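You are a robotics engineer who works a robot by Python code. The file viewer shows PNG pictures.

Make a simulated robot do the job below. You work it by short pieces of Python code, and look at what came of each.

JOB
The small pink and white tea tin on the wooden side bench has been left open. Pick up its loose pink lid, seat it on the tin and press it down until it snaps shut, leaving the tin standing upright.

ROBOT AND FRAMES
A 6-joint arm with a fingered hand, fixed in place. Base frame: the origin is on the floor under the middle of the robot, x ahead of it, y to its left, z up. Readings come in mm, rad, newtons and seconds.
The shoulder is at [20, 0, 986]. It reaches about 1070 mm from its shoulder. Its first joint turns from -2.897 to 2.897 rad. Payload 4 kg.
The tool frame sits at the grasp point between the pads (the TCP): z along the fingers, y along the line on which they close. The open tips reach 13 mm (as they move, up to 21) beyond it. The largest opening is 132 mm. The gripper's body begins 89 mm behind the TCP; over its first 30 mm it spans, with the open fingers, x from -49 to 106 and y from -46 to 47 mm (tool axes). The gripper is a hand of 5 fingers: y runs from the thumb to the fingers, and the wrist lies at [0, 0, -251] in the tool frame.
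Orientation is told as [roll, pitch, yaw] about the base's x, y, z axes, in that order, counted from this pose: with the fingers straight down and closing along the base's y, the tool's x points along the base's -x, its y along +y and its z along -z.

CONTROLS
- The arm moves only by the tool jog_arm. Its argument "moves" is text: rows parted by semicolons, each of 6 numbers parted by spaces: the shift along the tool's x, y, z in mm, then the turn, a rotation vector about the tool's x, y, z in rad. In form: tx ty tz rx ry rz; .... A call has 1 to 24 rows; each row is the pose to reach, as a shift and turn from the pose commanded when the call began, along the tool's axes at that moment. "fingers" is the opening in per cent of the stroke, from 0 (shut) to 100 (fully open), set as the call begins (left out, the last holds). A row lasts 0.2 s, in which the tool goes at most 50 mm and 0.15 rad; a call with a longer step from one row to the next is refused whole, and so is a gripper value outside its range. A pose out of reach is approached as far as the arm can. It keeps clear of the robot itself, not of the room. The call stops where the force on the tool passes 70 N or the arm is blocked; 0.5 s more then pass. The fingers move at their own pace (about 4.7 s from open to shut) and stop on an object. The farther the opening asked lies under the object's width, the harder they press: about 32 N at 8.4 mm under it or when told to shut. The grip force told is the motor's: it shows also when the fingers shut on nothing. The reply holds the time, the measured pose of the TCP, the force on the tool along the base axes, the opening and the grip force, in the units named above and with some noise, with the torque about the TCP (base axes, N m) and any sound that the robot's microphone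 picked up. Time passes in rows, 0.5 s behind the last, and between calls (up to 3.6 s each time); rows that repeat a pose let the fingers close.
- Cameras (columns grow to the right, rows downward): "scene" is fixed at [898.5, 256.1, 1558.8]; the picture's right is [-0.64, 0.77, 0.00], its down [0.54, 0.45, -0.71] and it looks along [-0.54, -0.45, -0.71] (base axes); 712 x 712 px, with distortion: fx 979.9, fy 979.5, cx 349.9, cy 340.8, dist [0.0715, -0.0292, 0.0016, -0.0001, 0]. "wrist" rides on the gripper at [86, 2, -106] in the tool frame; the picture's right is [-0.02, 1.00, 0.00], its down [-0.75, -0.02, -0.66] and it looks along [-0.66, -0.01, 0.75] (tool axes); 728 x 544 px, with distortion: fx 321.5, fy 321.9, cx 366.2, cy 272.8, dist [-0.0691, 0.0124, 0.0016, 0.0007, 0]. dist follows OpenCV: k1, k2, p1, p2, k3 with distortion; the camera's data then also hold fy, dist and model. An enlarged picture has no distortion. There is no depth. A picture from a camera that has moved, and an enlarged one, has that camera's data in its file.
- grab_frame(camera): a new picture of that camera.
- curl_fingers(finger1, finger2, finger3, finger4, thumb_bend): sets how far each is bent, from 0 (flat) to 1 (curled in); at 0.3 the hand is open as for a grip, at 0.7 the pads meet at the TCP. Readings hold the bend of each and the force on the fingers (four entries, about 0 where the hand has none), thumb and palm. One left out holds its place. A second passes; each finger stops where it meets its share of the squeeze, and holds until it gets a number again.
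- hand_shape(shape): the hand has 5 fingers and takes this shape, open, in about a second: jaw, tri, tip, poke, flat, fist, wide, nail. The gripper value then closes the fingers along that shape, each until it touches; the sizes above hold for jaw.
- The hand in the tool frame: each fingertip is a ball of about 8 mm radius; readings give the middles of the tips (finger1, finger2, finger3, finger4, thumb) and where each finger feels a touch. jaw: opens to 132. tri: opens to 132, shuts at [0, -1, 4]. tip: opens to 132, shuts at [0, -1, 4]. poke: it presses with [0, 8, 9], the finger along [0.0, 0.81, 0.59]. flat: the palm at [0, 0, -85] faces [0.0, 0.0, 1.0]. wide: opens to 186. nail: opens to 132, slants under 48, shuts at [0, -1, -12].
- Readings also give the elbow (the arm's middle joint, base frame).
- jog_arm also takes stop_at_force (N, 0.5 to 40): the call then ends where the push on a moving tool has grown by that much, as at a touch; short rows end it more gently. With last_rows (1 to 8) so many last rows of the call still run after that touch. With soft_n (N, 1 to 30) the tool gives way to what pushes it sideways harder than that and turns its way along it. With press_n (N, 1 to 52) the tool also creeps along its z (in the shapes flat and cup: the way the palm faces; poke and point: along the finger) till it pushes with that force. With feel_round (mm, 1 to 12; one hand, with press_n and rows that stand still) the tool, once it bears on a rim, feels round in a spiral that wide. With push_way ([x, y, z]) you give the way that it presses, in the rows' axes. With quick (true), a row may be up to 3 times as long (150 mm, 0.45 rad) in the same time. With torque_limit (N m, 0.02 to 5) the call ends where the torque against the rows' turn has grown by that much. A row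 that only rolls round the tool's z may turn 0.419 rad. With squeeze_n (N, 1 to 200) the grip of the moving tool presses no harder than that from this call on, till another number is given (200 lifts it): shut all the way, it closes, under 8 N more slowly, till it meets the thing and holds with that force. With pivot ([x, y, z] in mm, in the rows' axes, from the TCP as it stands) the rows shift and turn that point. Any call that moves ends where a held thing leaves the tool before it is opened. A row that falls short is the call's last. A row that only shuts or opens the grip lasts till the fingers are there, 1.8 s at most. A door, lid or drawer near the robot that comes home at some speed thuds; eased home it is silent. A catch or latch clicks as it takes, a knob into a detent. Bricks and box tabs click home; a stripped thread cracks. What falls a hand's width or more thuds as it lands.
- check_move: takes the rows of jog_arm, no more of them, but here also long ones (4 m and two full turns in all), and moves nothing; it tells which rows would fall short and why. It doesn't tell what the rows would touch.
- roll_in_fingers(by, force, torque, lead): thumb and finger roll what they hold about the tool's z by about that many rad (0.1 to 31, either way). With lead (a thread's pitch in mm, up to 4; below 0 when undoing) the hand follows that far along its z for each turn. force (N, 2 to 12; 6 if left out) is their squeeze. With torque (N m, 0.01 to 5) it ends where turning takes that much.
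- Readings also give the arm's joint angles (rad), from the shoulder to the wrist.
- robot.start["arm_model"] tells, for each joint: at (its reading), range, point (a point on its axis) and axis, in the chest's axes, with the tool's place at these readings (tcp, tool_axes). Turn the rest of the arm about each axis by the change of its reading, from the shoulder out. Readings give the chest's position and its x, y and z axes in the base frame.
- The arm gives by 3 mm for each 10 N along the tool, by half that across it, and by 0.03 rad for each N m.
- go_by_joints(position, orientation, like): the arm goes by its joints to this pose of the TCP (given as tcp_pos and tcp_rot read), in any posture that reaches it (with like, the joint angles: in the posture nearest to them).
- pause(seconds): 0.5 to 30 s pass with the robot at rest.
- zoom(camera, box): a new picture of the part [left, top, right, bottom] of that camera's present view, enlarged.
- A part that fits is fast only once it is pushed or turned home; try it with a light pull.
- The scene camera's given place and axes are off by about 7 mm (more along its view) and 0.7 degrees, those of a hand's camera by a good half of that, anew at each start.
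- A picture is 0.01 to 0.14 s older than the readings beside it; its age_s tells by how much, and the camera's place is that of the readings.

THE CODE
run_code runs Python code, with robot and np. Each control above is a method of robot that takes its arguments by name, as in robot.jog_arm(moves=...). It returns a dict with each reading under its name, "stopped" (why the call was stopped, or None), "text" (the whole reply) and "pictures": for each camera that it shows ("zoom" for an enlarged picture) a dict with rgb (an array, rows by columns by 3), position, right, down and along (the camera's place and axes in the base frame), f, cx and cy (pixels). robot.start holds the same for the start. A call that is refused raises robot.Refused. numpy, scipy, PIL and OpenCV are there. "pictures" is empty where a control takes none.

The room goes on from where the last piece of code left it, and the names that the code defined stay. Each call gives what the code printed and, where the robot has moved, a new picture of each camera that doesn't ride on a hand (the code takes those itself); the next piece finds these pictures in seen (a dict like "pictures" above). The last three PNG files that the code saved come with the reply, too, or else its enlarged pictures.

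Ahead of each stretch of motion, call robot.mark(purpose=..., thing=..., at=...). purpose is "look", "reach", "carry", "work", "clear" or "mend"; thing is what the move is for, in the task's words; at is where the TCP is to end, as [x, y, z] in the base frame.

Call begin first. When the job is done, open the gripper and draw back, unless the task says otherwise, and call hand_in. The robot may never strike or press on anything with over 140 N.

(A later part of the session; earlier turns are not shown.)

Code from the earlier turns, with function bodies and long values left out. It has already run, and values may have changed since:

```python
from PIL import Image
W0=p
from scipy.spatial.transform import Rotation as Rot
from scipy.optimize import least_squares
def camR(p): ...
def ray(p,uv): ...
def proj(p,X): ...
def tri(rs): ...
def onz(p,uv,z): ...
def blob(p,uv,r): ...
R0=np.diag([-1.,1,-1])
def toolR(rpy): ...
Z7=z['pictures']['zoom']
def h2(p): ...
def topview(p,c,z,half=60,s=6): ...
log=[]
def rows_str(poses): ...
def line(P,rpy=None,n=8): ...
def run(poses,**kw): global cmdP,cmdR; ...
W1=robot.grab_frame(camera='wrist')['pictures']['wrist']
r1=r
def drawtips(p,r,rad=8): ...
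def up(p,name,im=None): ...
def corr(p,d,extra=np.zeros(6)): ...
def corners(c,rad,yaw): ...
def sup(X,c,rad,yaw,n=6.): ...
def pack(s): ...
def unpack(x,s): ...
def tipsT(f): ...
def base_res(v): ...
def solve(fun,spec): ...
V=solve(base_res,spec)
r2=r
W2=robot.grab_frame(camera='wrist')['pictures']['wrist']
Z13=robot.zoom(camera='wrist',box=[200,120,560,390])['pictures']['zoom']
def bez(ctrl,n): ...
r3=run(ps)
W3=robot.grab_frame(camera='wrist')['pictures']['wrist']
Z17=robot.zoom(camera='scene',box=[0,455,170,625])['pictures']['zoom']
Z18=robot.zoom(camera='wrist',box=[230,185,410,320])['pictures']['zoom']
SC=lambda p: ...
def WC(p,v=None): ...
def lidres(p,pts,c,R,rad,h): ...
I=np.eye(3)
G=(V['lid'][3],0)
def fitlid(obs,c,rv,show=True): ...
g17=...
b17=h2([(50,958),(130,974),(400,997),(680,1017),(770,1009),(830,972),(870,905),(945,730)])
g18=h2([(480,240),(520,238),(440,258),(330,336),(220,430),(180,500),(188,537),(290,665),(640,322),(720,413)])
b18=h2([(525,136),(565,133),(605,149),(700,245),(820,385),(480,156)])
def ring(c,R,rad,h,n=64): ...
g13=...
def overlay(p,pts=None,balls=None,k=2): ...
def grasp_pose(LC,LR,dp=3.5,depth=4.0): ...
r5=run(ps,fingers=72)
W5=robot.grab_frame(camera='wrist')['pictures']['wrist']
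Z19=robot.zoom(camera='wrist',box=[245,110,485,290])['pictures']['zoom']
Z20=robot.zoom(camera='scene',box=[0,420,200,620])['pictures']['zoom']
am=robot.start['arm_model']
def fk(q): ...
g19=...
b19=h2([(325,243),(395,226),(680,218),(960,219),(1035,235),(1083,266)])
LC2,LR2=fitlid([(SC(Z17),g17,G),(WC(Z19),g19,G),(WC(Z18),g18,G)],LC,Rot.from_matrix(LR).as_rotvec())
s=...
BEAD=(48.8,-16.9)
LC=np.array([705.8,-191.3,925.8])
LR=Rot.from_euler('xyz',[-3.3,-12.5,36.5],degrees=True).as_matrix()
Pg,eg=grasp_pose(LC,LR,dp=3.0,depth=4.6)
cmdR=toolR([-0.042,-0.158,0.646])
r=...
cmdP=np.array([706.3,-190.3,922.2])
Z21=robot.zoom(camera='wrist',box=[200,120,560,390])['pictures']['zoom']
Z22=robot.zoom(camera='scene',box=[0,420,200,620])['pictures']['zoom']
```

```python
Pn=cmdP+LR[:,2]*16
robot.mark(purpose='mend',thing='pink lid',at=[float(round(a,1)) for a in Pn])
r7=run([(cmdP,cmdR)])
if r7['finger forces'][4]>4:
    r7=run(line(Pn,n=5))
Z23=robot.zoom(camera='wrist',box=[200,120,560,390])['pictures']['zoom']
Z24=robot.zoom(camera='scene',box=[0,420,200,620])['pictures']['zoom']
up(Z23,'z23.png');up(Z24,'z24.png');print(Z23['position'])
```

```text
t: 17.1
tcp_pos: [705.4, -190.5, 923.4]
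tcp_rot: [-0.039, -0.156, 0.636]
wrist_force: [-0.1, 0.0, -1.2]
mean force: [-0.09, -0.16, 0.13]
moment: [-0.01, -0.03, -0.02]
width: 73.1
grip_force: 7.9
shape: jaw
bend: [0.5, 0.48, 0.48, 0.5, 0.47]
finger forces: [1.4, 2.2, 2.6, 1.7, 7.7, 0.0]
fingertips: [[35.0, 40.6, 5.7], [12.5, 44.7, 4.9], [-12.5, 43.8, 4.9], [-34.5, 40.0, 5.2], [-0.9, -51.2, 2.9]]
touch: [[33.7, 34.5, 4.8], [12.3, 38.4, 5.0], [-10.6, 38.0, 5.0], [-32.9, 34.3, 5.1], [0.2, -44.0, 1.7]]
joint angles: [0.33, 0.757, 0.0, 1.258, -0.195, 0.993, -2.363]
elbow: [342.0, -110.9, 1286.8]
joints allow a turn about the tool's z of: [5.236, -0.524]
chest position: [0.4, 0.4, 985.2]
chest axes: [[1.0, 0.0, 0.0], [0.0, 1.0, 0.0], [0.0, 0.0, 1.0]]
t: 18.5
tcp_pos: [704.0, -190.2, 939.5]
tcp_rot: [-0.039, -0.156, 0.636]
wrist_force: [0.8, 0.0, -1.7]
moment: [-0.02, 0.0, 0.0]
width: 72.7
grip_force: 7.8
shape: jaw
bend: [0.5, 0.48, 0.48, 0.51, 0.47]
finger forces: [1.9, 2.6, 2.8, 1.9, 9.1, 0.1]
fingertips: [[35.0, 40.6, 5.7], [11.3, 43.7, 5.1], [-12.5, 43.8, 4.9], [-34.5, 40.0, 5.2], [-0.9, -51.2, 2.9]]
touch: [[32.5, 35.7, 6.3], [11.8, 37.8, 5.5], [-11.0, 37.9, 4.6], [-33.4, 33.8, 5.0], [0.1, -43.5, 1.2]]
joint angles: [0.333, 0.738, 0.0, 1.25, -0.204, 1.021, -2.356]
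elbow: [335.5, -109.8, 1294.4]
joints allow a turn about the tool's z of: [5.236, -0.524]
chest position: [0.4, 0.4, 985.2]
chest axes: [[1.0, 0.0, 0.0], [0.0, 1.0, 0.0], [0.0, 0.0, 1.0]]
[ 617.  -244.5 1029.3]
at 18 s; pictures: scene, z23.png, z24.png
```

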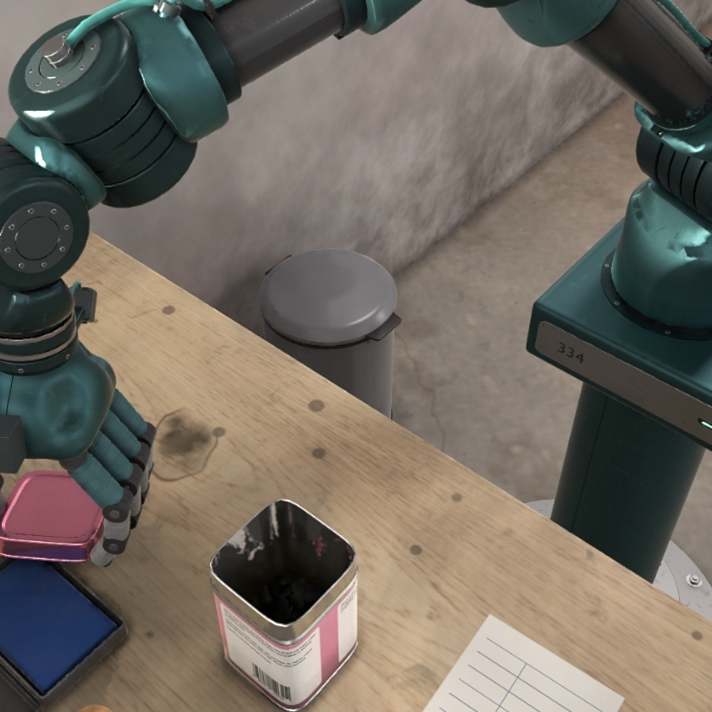

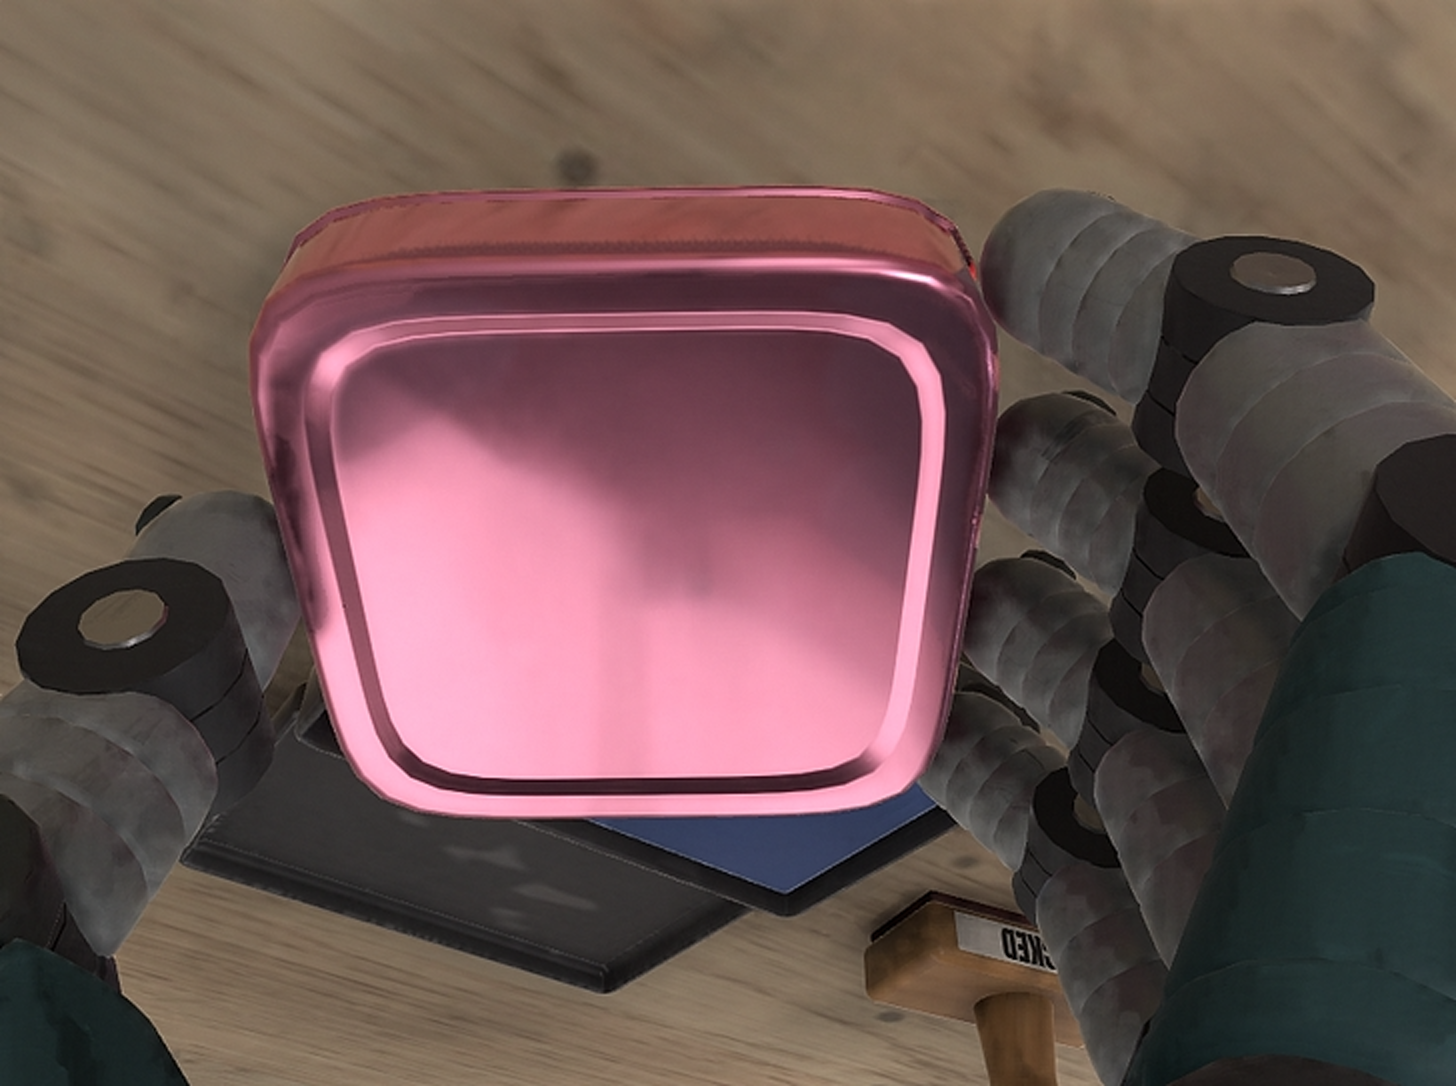

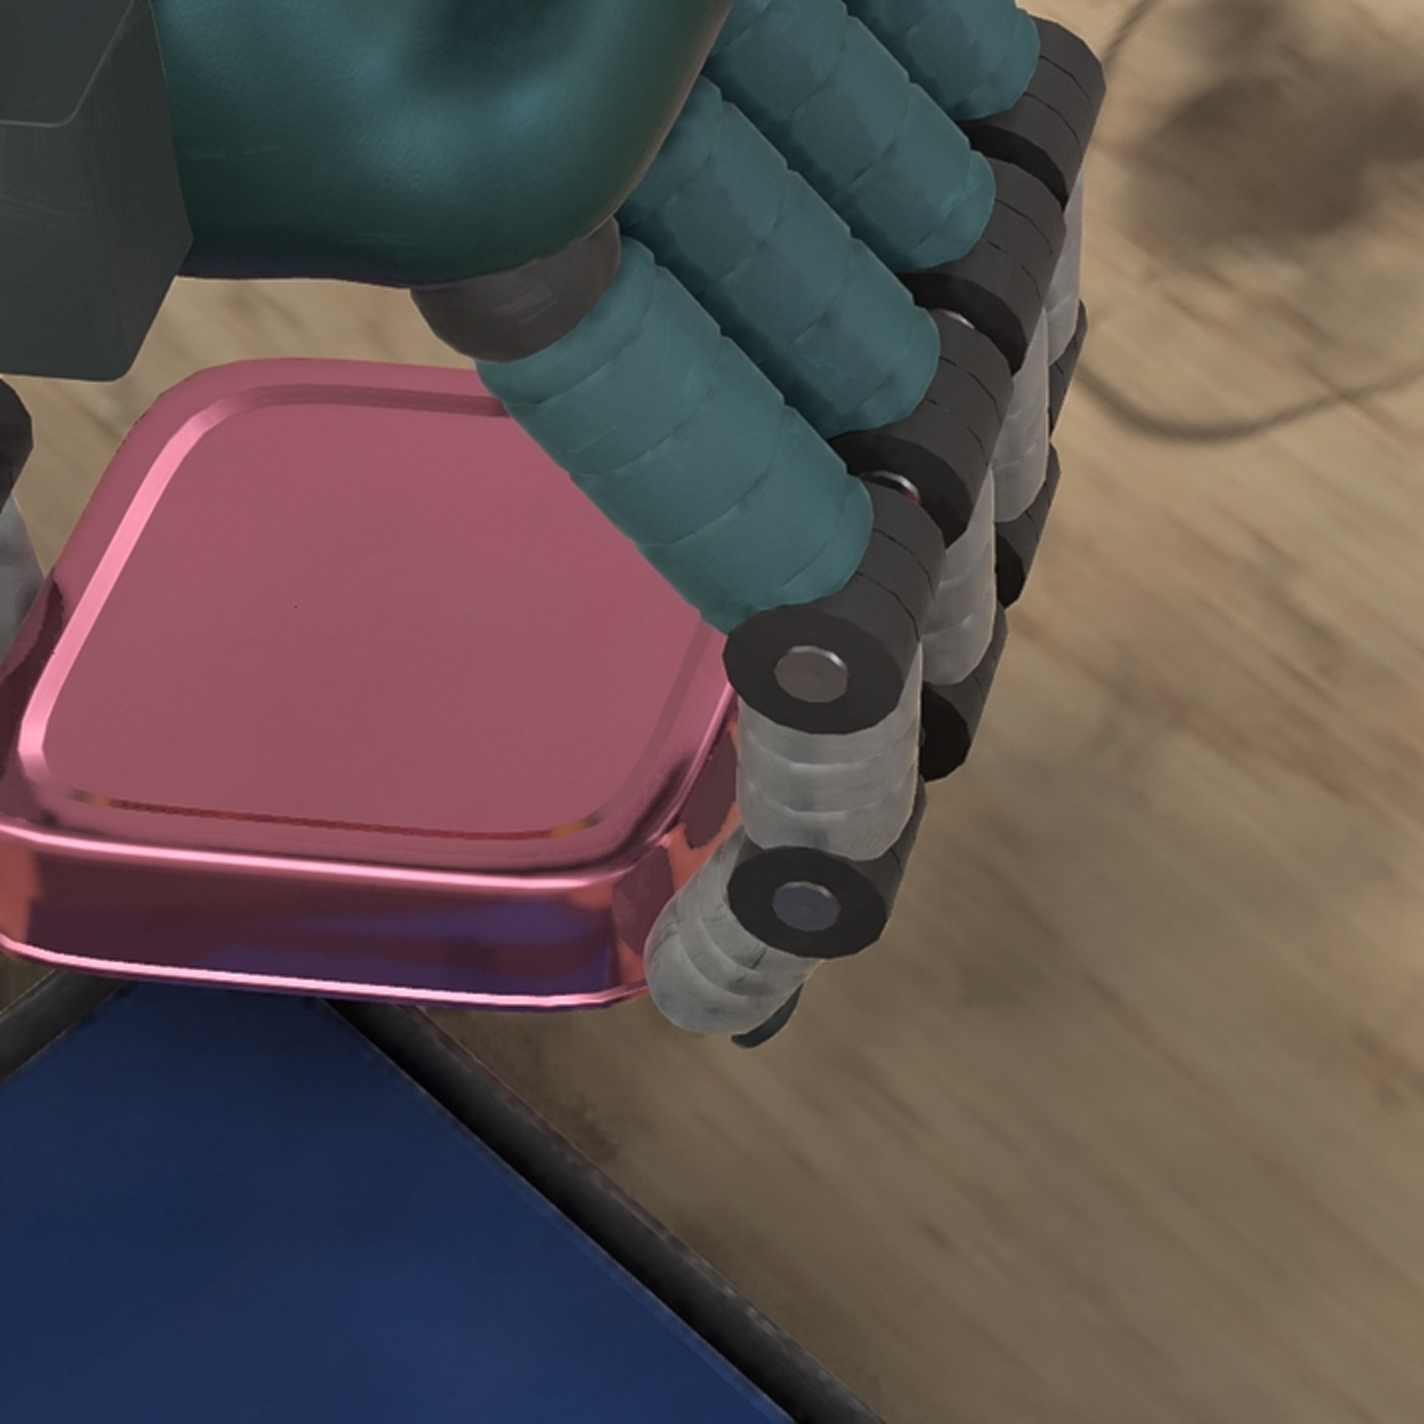

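```python
CAMT=np.array([86.4,2,-106.2]); RCT=toolR([0,0.001,-0.001]).T@camR(W1).T   # camera axes in the tool frame
def toolOf(p):
    R=Rot.from_matrix(camR(p).T@RCT.T).as_matrix(); return p['position']-R@CAMT,R
g23=h2([(322,352),(368,329),(445,318),(630,312),(795,311),(865,318),(914,337),(938,375),(944,430),(925,610),(903,740),(870,777),(820,789),(630,793),(460,789),(408,779),(373,740),(335,580),(305,400)])
b23=h2([(328,217),(385,201),(620,191),(865,191),(925,205),(958,232)])
g24=h2([(195,408),(240,391),(300,387),(480,397),(100,545),(19,735),(18,756),(110,808),(330,826),(530,839),(600,832),(625,805),(680,690)])
b24=h2([(30,953),(150,970),(400,993),(560,1002),(620,997)])
c,R=fitlid([(WC(Z23),g23,G)],LC+LR[:,2]*16,Rot.from_matrix(LR).as_rotvec())
P_,R_=toolOf(Z23);print('in tool',R_.T@(c-P_),Rot.from_matrix(R0@R_.T@R).as_euler('xyz',degrees=True))
c,R=fitlid([(WC(Z23),g23,G),(WC(Z23),b23,BEAD),(SC(Z24),g24,G),(SC(Z24),b24,BEAD)],c,Rot.from_matrix(R).as_rotvec())
print('in tool',R_.T@(c-P_),Rot.from_matrix(R0@R_.T@R).as_euler('xyz',degrees=True),P_)
lt,lR=R_.T@(c-P_),R_.T@R
print('check on the level lid of the first grip');c_,R__=fitlid([(WC(Z13),g13,G)],[580,-183,916],[0,0,0])
print(fk(r7['joint angles'])[0])
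```

```text
c [ 702.848 -193.083  941.439] rpy deg [ -1.886 -11.486  36.193] n [-0.18  -0.091  0.979] sd [0.191 0.143 0.229 0.005 0.005 0.005] res [-0.156 -0.247 -0.075  0.179  0.138  0.002 -0.018 -0.212 -0.185  0.109  0.352  0.263 -0.078 -0.248 -0.465  0.381  0.501 -0.022 -0.257]
in tool [ 1.673 -3.633 -3.62 ] [ 0.265 -2.524 -0.282]
c [ 703.237 -193.401  941.35 ] rpy deg [ -1.804 -11.956  36.324] n [-0.185 -0.097  0.978] sd [0.05  0.053 0.055 0.002 0.002 0.003] res [-0.397 -0.38  -0.148  0.1    0.065  0.029  0.214  0.23   0.36   0.593  0.687  0.33  -0.234 -0.501 -0.763  0.009  0.077 -0.434 -0.604 -0.352 -0.169
  0.045  0.151  0.284  0.347  0.72  -0.041 -0.685 -0.572  1.521  0.502  0.402  0.082 -0.175  0.018  0.781 -0.294 -1.287 -0.158 -0.449 -0.143 -0.104
  0.105]
in tool [ 1.564 -4.115 -3.494] [ 0.368 -2.999 -0.171] [ 702.578 -188.944  937.99 ]
check on the level lid of the first grip
c [ 578.434 -184.357  919.643] rpy deg [-0.413  0.502 -0.009] n [0.009 0.007 1.   ] sd [0.23  0.107 0.308 0.006 0.005 0.007] res [-0.053 -0.096  0.102  0.017  0.01   0.068 -0.089 -0.201  0.116  0.325 -0.481  0.366  0.008 -0.109]
[ 703.714 -189.74   939.295]
at 18 s; pictures: none, as the robot has not moved
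```

```python
lt=np.array([1.6,-3.9,-3.5]); lR=R0.T@Rot.from_euler('xyz',[0.3,-2.9,-0.2],degrees=True).as_matrix()
Rt=lR.T; TIN=V['tin'][:3].copy()
Pt=TIN+[0,0,18+10]-Rt@lt
print(Pt,Rot.from_matrix(Rt@R0.T).as_euler('xyz'))
cmdP=np.array([703.2,-190.6,938.8])
n=20
ps=bez([cmdP,[690,-190,1100],[665,-25,1105],Pt],n)
rv=Rot.from_matrix(cmdR.T@Rt).as_rotvec()
ps=[(p,cmdR@Rot.from_rotvec(rv*(1-np.cos(np.pi*min(1,(i+1)/17)))/2).as_matrix()) for i,(p,_) in enumerate(ps)]
print(np.array([p for p,_ in ps]))
assert all(p[2]>1048 for p,_ in ps if -135<p[1]<-12)
ck=robot.check_move(moves=rows_str(ps))['text'];assert 'every row is in reach' in ck
robot.mark(purpose='carry',thing='pink lid',at=[float(round(a,1)) for a in Pt])
r8=run(ps)
W8=robot.grab_frame(camera='wrist')['pictures']['wrist']
Z25=robot.zoom(camera='wrist',box=[220,130,500,340])['pictures']['zoom']
Z26=robot.zoom(camera='scene',box=[185,475,385,675])['pictures']['zoom']
up(Z25,'z25.png');up(Z26,'z26.png');print(toolOf(Z25)[0],fk(r8['joint angles'])[0])
```

```text
[ 661.427    4.689 1035.891] [-0.005  0.051  0.003]
[[ 703.048 -190.585  940.645]
 [ 702.582 -190.456  946.134]
 [ 701.776 -189.949  955.115]
 [ 700.585 -188.62   967.315]
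 [ 698.949 -185.847  982.296]
 [ 696.805 -180.857  999.391]
 [ 694.1   -172.811 1017.617]
 [ 690.827 -161.02  1035.631]
 [ 687.066 -145.275 1051.845]
 [ 682.997 -126.099 1064.781]
 [ 678.854 -104.676 1073.478]
 [ 674.872  -82.496 1077.635]
 [ 671.244  -61.028 1077.485]
 [ 668.119  -41.561 1073.607]
 [ 665.604  -25.151 1066.865]
 [ 663.751  -12.516 1058.433]
 [ 662.536   -3.838 1049.782]
 [ 661.845    1.351 1042.433]
 [ 661.519    3.93  1037.577]
 [ 661.427    4.689 1035.891]]
t: 22.9
tcp_pos: [661.7, 3.9, 1036.8]
tcp_rot: [-0.006, 0.05, 0.004]
wrist_force: [0.3, 1.1, 0.2]
moment: [0.02, 0.02, -0.03]
width: 72.7
grip_force: 8.2
shape: jaw
bend: [0.5, 0.48, 0.48, 0.51, 0.47]
finger forces: [1.7, 2.6, 2.8, 2.0, 9.2, 0.0]
fingertips: [[35.0, 40.6, 5.7], [11.3, 43.7, 5.1], [-12.5, 43.8, 4.9], [-34.5, 40.0, 5.2], [-0.9, -51.2, 2.9]]
touch: [[32.8, 34.7, 6.5], [11.8, 37.6, 4.9], [-11.0, 37.8, 5.0], [-33.4, 34.9, 4.5], [0.6, -44.1, 1.8]]
joint angles: [-0.009, 0.62, 0.0, 1.189, 0.016, 1.382, -1.583]
elbow: [319.2, 1.0, 1332.1]
joints allow a turn about the tool's z of: [4.538, -1.396]
chest position: [0.4, 0.4, 985.2]
chest axes: [[1.0, 0.0, 0.0], [0.0, 1.0, 0.0], [0.0, 0.0, 1.0]]
[ 662.512    4.889 1036.058] [ 661.743    4.108 1035.764]
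at 23 s; pictures: scene, z25.png, z26.png
```

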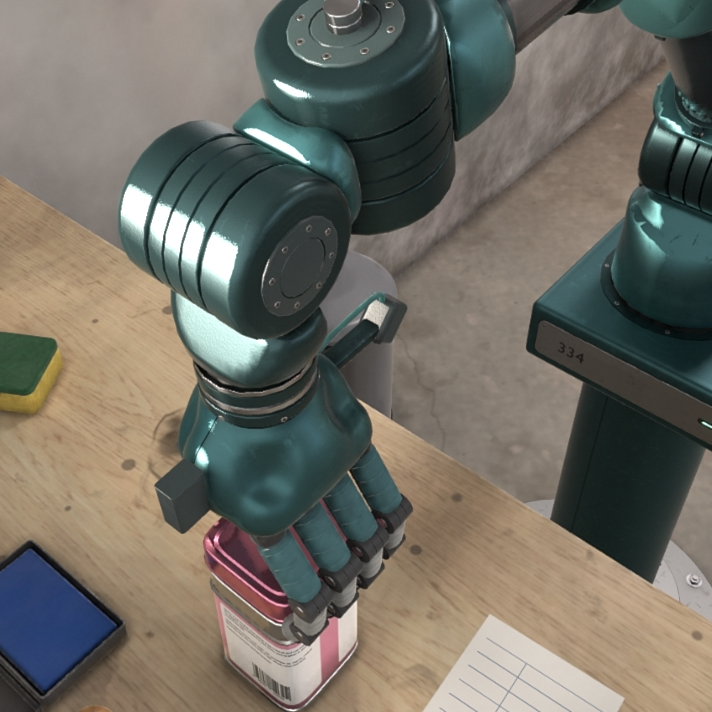

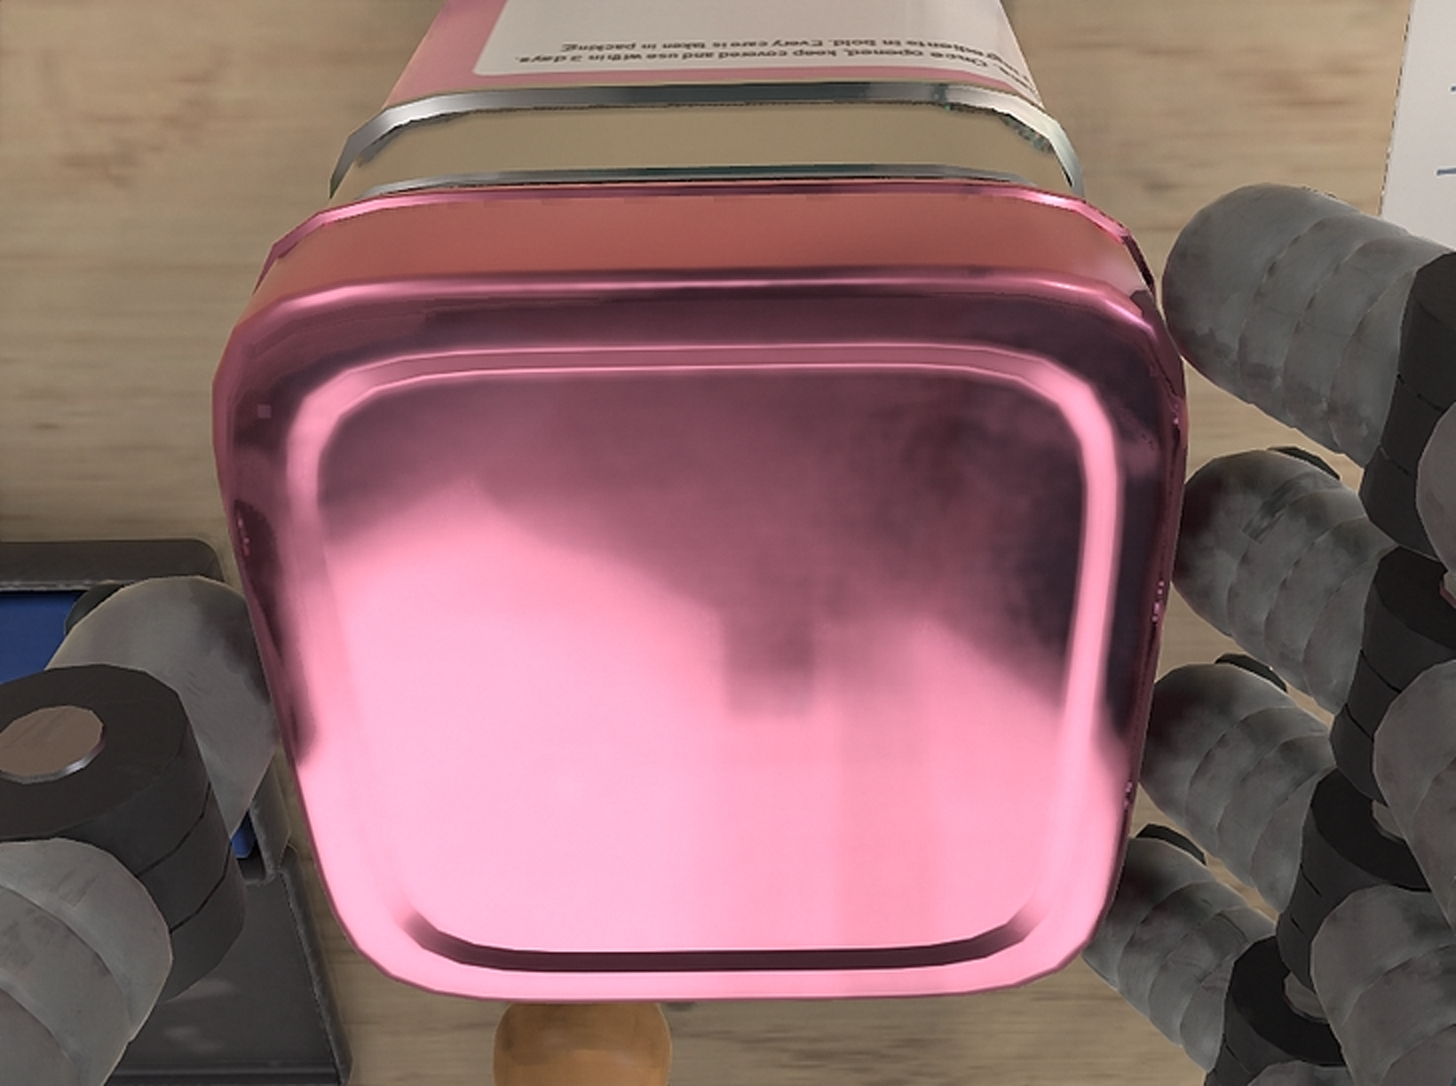

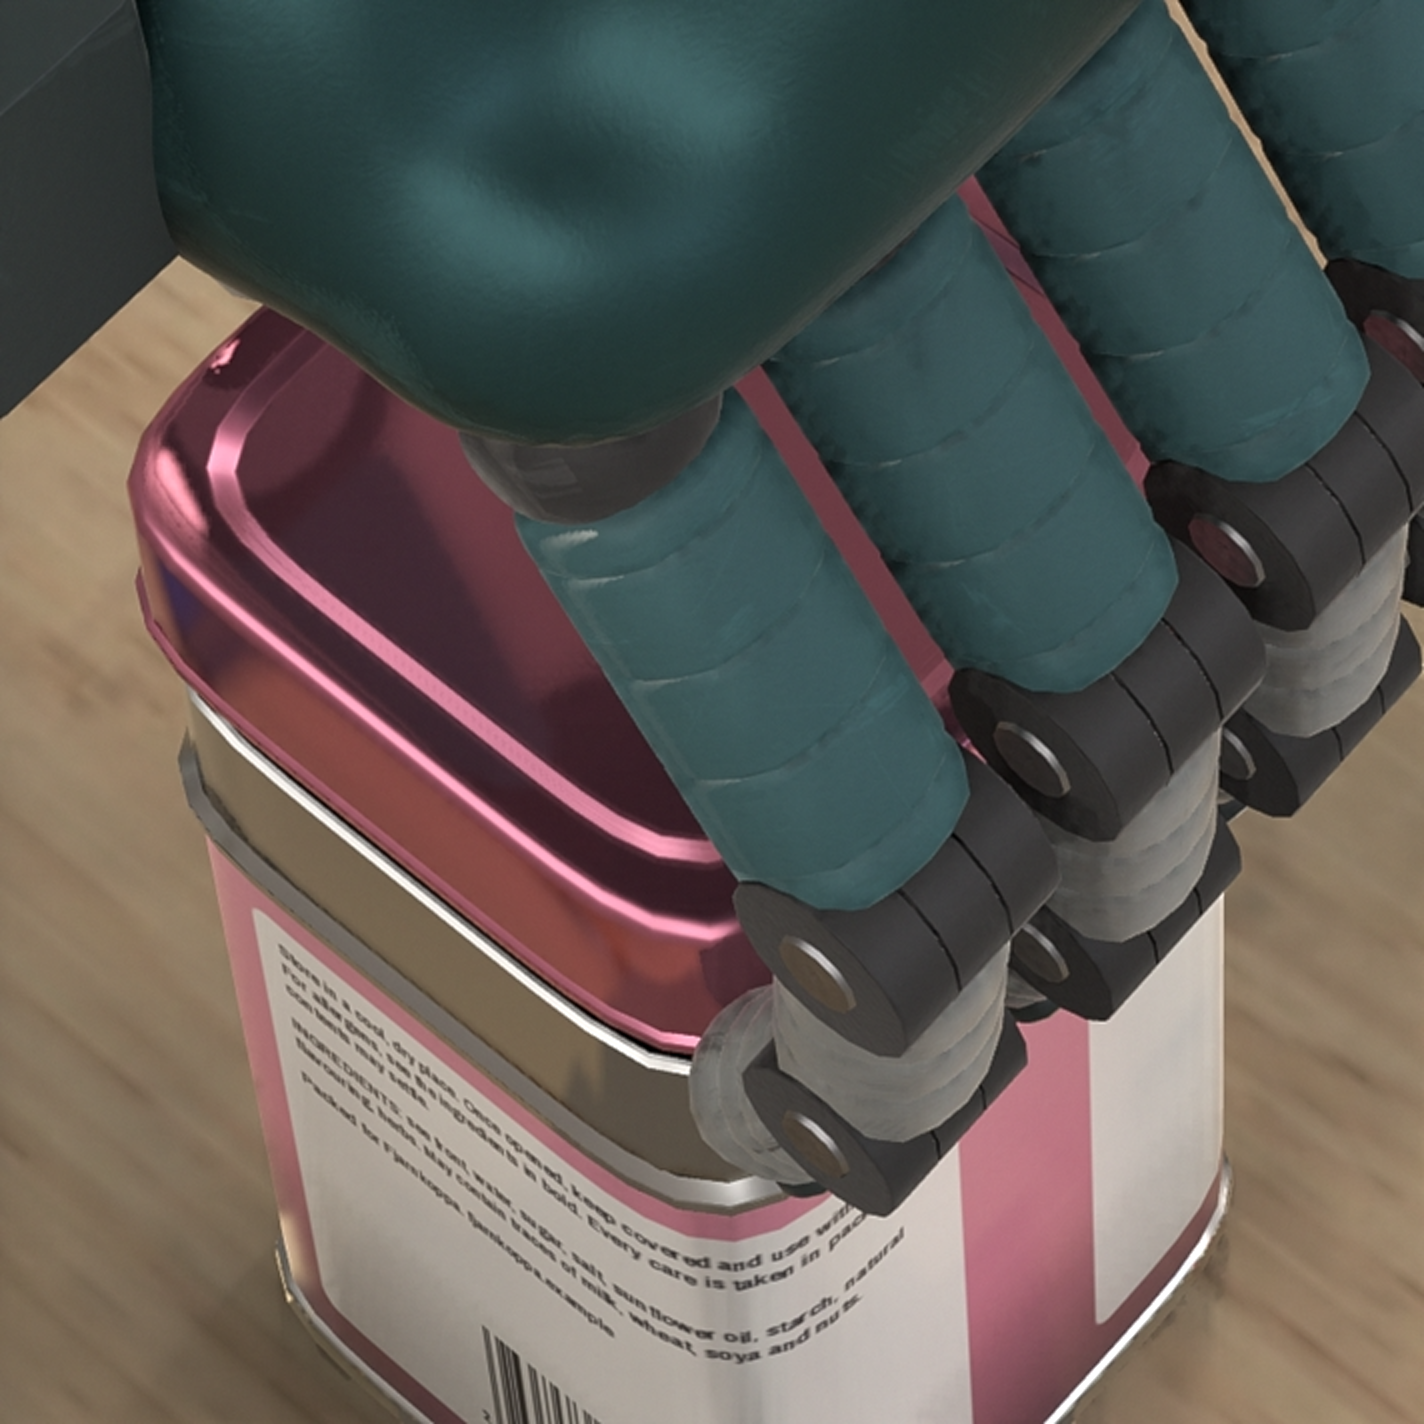

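```python
g25=h2([(308,402),(360,369),(450,354),(690,346),(920,343),(1008,352),(1072,376),(1104,420),(1117,490),(1093,735),(1060,905),(1025,945),(960,963),(700,970),(500,968),(430,949),(383,900),(288,445),(286,510)])
b25=h2([(318,227),(385,208),(690,194),(1000,191),(1080,207),(1128,240)])
g26=h2([(207,467),(217,427),(250,382),(222,513),(267,566),(420,695),(600,832),(660,859),(715,863)])
b26=h2([(152,624),(188,675),(380,848),(580,1005),(650,1038),(692,1043)])
rim25=h2([(385,192),(440,182),(700,174),(900,169),(975,173),(1030,185)])
tb25=h2([(350,138),(1060,125)])      # corner points of the tin's bead, wrist
tb7=h2([(1329,688),(84,787)])        # the same bead, scene
def f(x):
    c=x[:3];R=Rot.from_rotvec(x[3:6]).as_matrix();q=corr(WC(Z25),np.r_[x[6:9],0,0,x[9]]);s=SC(Z26)
    Gk=(x[12],0);Bk=(x[13],x[14]); TB=corners(TIN+[0,0,x[11]],x[10],0)
    return np.r_[lidres(q,g25,c,R,*Gk)/.2,lidres(q,b25,c,R,*Bk)/.3,lidres(s,g26,c,R,*Gk)/.2,lidres(s,b26,c,R,*Bk)/.3,lidres(q,rim25,TIN,I,V['tin'][3],0)/.2,
      (proj(q,TB[:2])-tb25).ravel()/1,(proj(SC(Z7),TB[[1,3]])-tb7).ravel()/1.5,x[6:9]/.8,x[9]/.003,(x[12]-G[0])/.15,(x[13]-48.8)/.4,(x[14]+16.9)/.5]
s=least_squares(f,np.r_[660,1,1039.5,0,0,0,0,0,0,0,48,-15,41.5,48.8,-16.9],x_scale='jac')
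print(s.x,'\n',np.sqrt(np.diag(np.linalg.inv(s.jac.T@s.jac))),'\n',s.fun)
print('offset',s.x[:3]-TIN,np.degrees(s.x[3:6]))
x=s.x;c=x[:3];R=Rot.from_rotvec(x[3:6]).as_matrix();q=corr(WC(Z25),np.r_[x[6:9],0,0,x[9]])
pts=np.r_[ring(c,R,x[12],0),ring(c,R,x[13],x[14]),ring(TIN,I,V['tin'][3],0),ring(TIN,I,x[10],x[11])]
Image.fromarray(overlay(q,pts)).save('a.png');Image.fromarray(overlay(SC(Z26),pts)).save('b.png')
```

```text
[ 660.178    1.527 1038.615    0.002    0.001   -0.002   -1.265    0.339   -0.518   -0.003   48.028  -19.136   41.483   48.561  -17.074] 
 [0.07  0.128 0.226 0.004 0.004 0.003 0.142 0.174 0.366 0.002 0.111 0.248 0.075 0.18  0.402] 
 [-0.389 -0.371 -0.072  0.785  0.958 -0.091 -0.588 -1.435 -0.435  1.382  1.199  1.062 -0.455 -0.73  -0.623 -0.899  0.32   0.34   1.728 -0.841 -1.146
 -0.757 -0.144 -0.181 -0.125 -0.998  0.208  0.946 -1.866 -1.194  0.628  0.488 -0.177 -0.091 -0.393 -0.317  2.125  1.935  0.381 -1.104  0.109  0.156
 -0.261  0.451  0.24   0.245  0.638  0.003 -0.441 -1.123  0.205  0.627 -0.029 -1.859 -1.582  0.424 -0.648 -0.965 -0.22  -0.598 -0.348]
offset [ 0.158  0.725 27.128] [ 0.139  0.049 -0.13 ]
at 23 s; pictures: a.png, b.png
```

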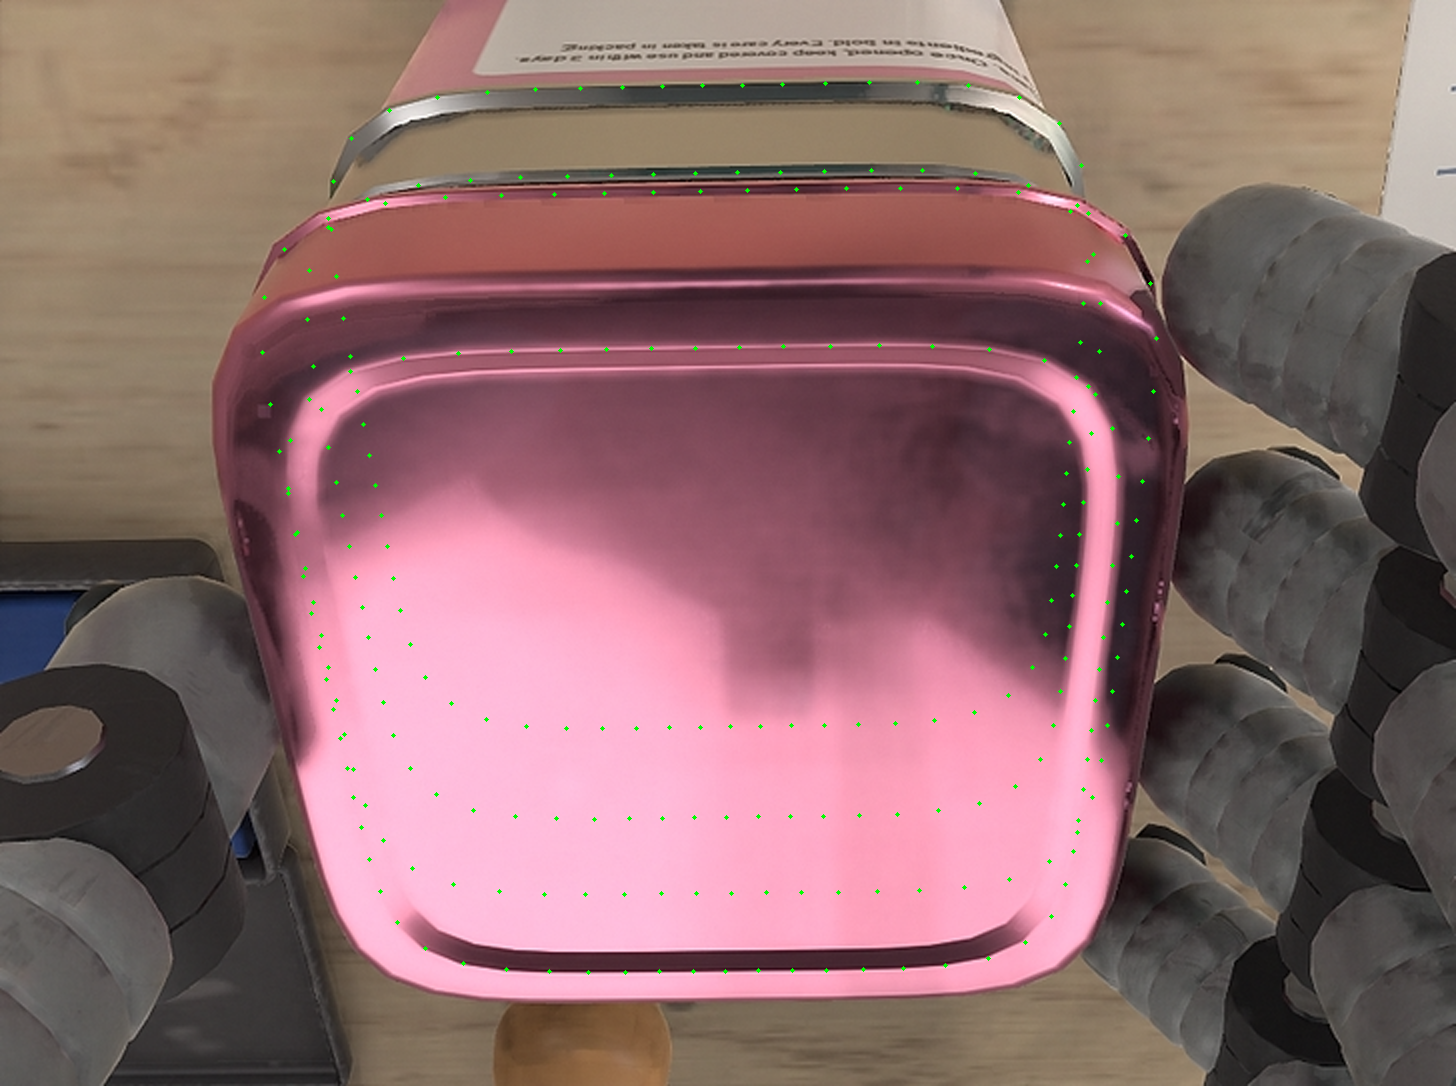

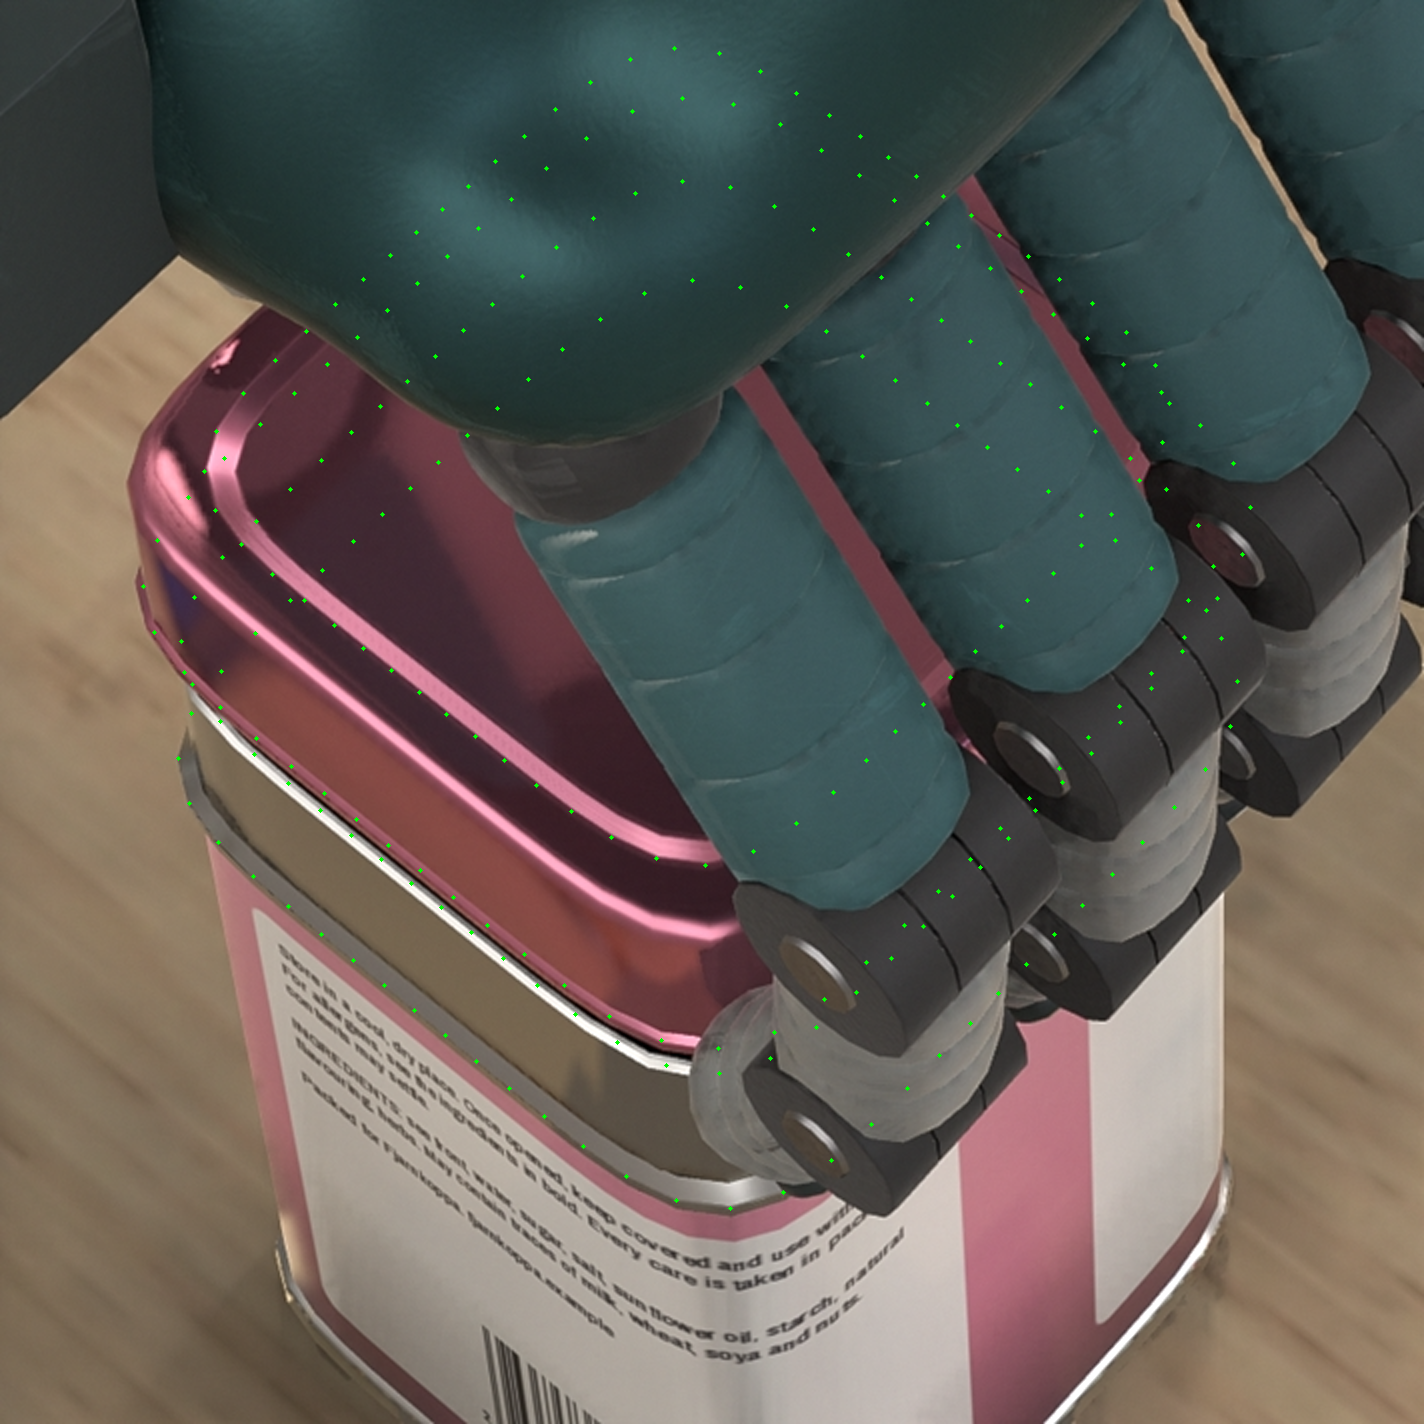

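```python
BEAD=(48.56,-17.07);TBD=(48.03,-19.14)
P0=cmdP.copy()
dz=[3,6.5,9,11,13,15,17,19,21,23,25,27]
ps=[(P0+[-0.15*min(1,d/6),-0.6*min(1,d/6),-d],cmdR) for d in dz]
robot.mark(purpose='carry',thing='pink lid',at=[float(round(a,1)) for a in ps[-1][0]])
r9=run(ps,stop_at_force=3.5)
Z27=robot.zoom(camera='wrist',box=[220,130,500,340])['pictures']['zoom']
Z28=robot.zoom(camera='scene',box=[185,475,385,675])['pictures']['zoom']
up(Z27,'z27.png');up(Z28,'z28.png');print(toolOf(Z27)[0],fk(r9['joint angles'])[0])
```

```text
t: 25.8
tcp_pos: [661.5, 3.7, 1014.7]
tcp_rot: [-0.004, 0.05, 0.004]
wrist_force: [0.0, -0.7, 0.3]
moment: [0.02, 0.01, -0.02]
width: 72.8
grip_force: 8.0
shape: jaw
bend: [0.5, 0.48, 0.48, 0.51, 0.47]
finger forces: [1.8, 2.6, 2.7, 2.0, 9.1, 0.1]
fingertips: [[35.0, 40.6, 5.7], [11.3, 43.7, 5.1], [-12.5, 43.8, 4.9], [-34.5, 40.0, 5.2], [-0.9, -51.2, 2.9]]
touch: [[33.3, 33.6, 5.2], [12.1, 37.9, 5.0], [-10.6, 38.5, 4.9], [-33.5, 32.7, 5.0], [-0.2, -44.2, 1.2]]
joint angles: [-0.007, 0.628, 0.0, 1.236, 0.01, 1.326, -1.578]
elbow: [320.7, 3.1, 1327.4]
joints allow a turn about the tool's z of: [4.538, -1.396]
chest position: [0.4, 0.4, 985.2]
chest axes: [[1.0, 0.0, 0.0], [0.0, 1.0, 0.0], [0.0, 0.0, 1.0]]
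stopped in row 12: the force on the tool changed by as much as was asked; the commanded pose now lies on the row's line, as far along as the tool got
[ 661.037    4.273 1013.774] [ 661.749    3.475 1013.822]
at 26 s; pictures: scene, z27.png, z28.png
```

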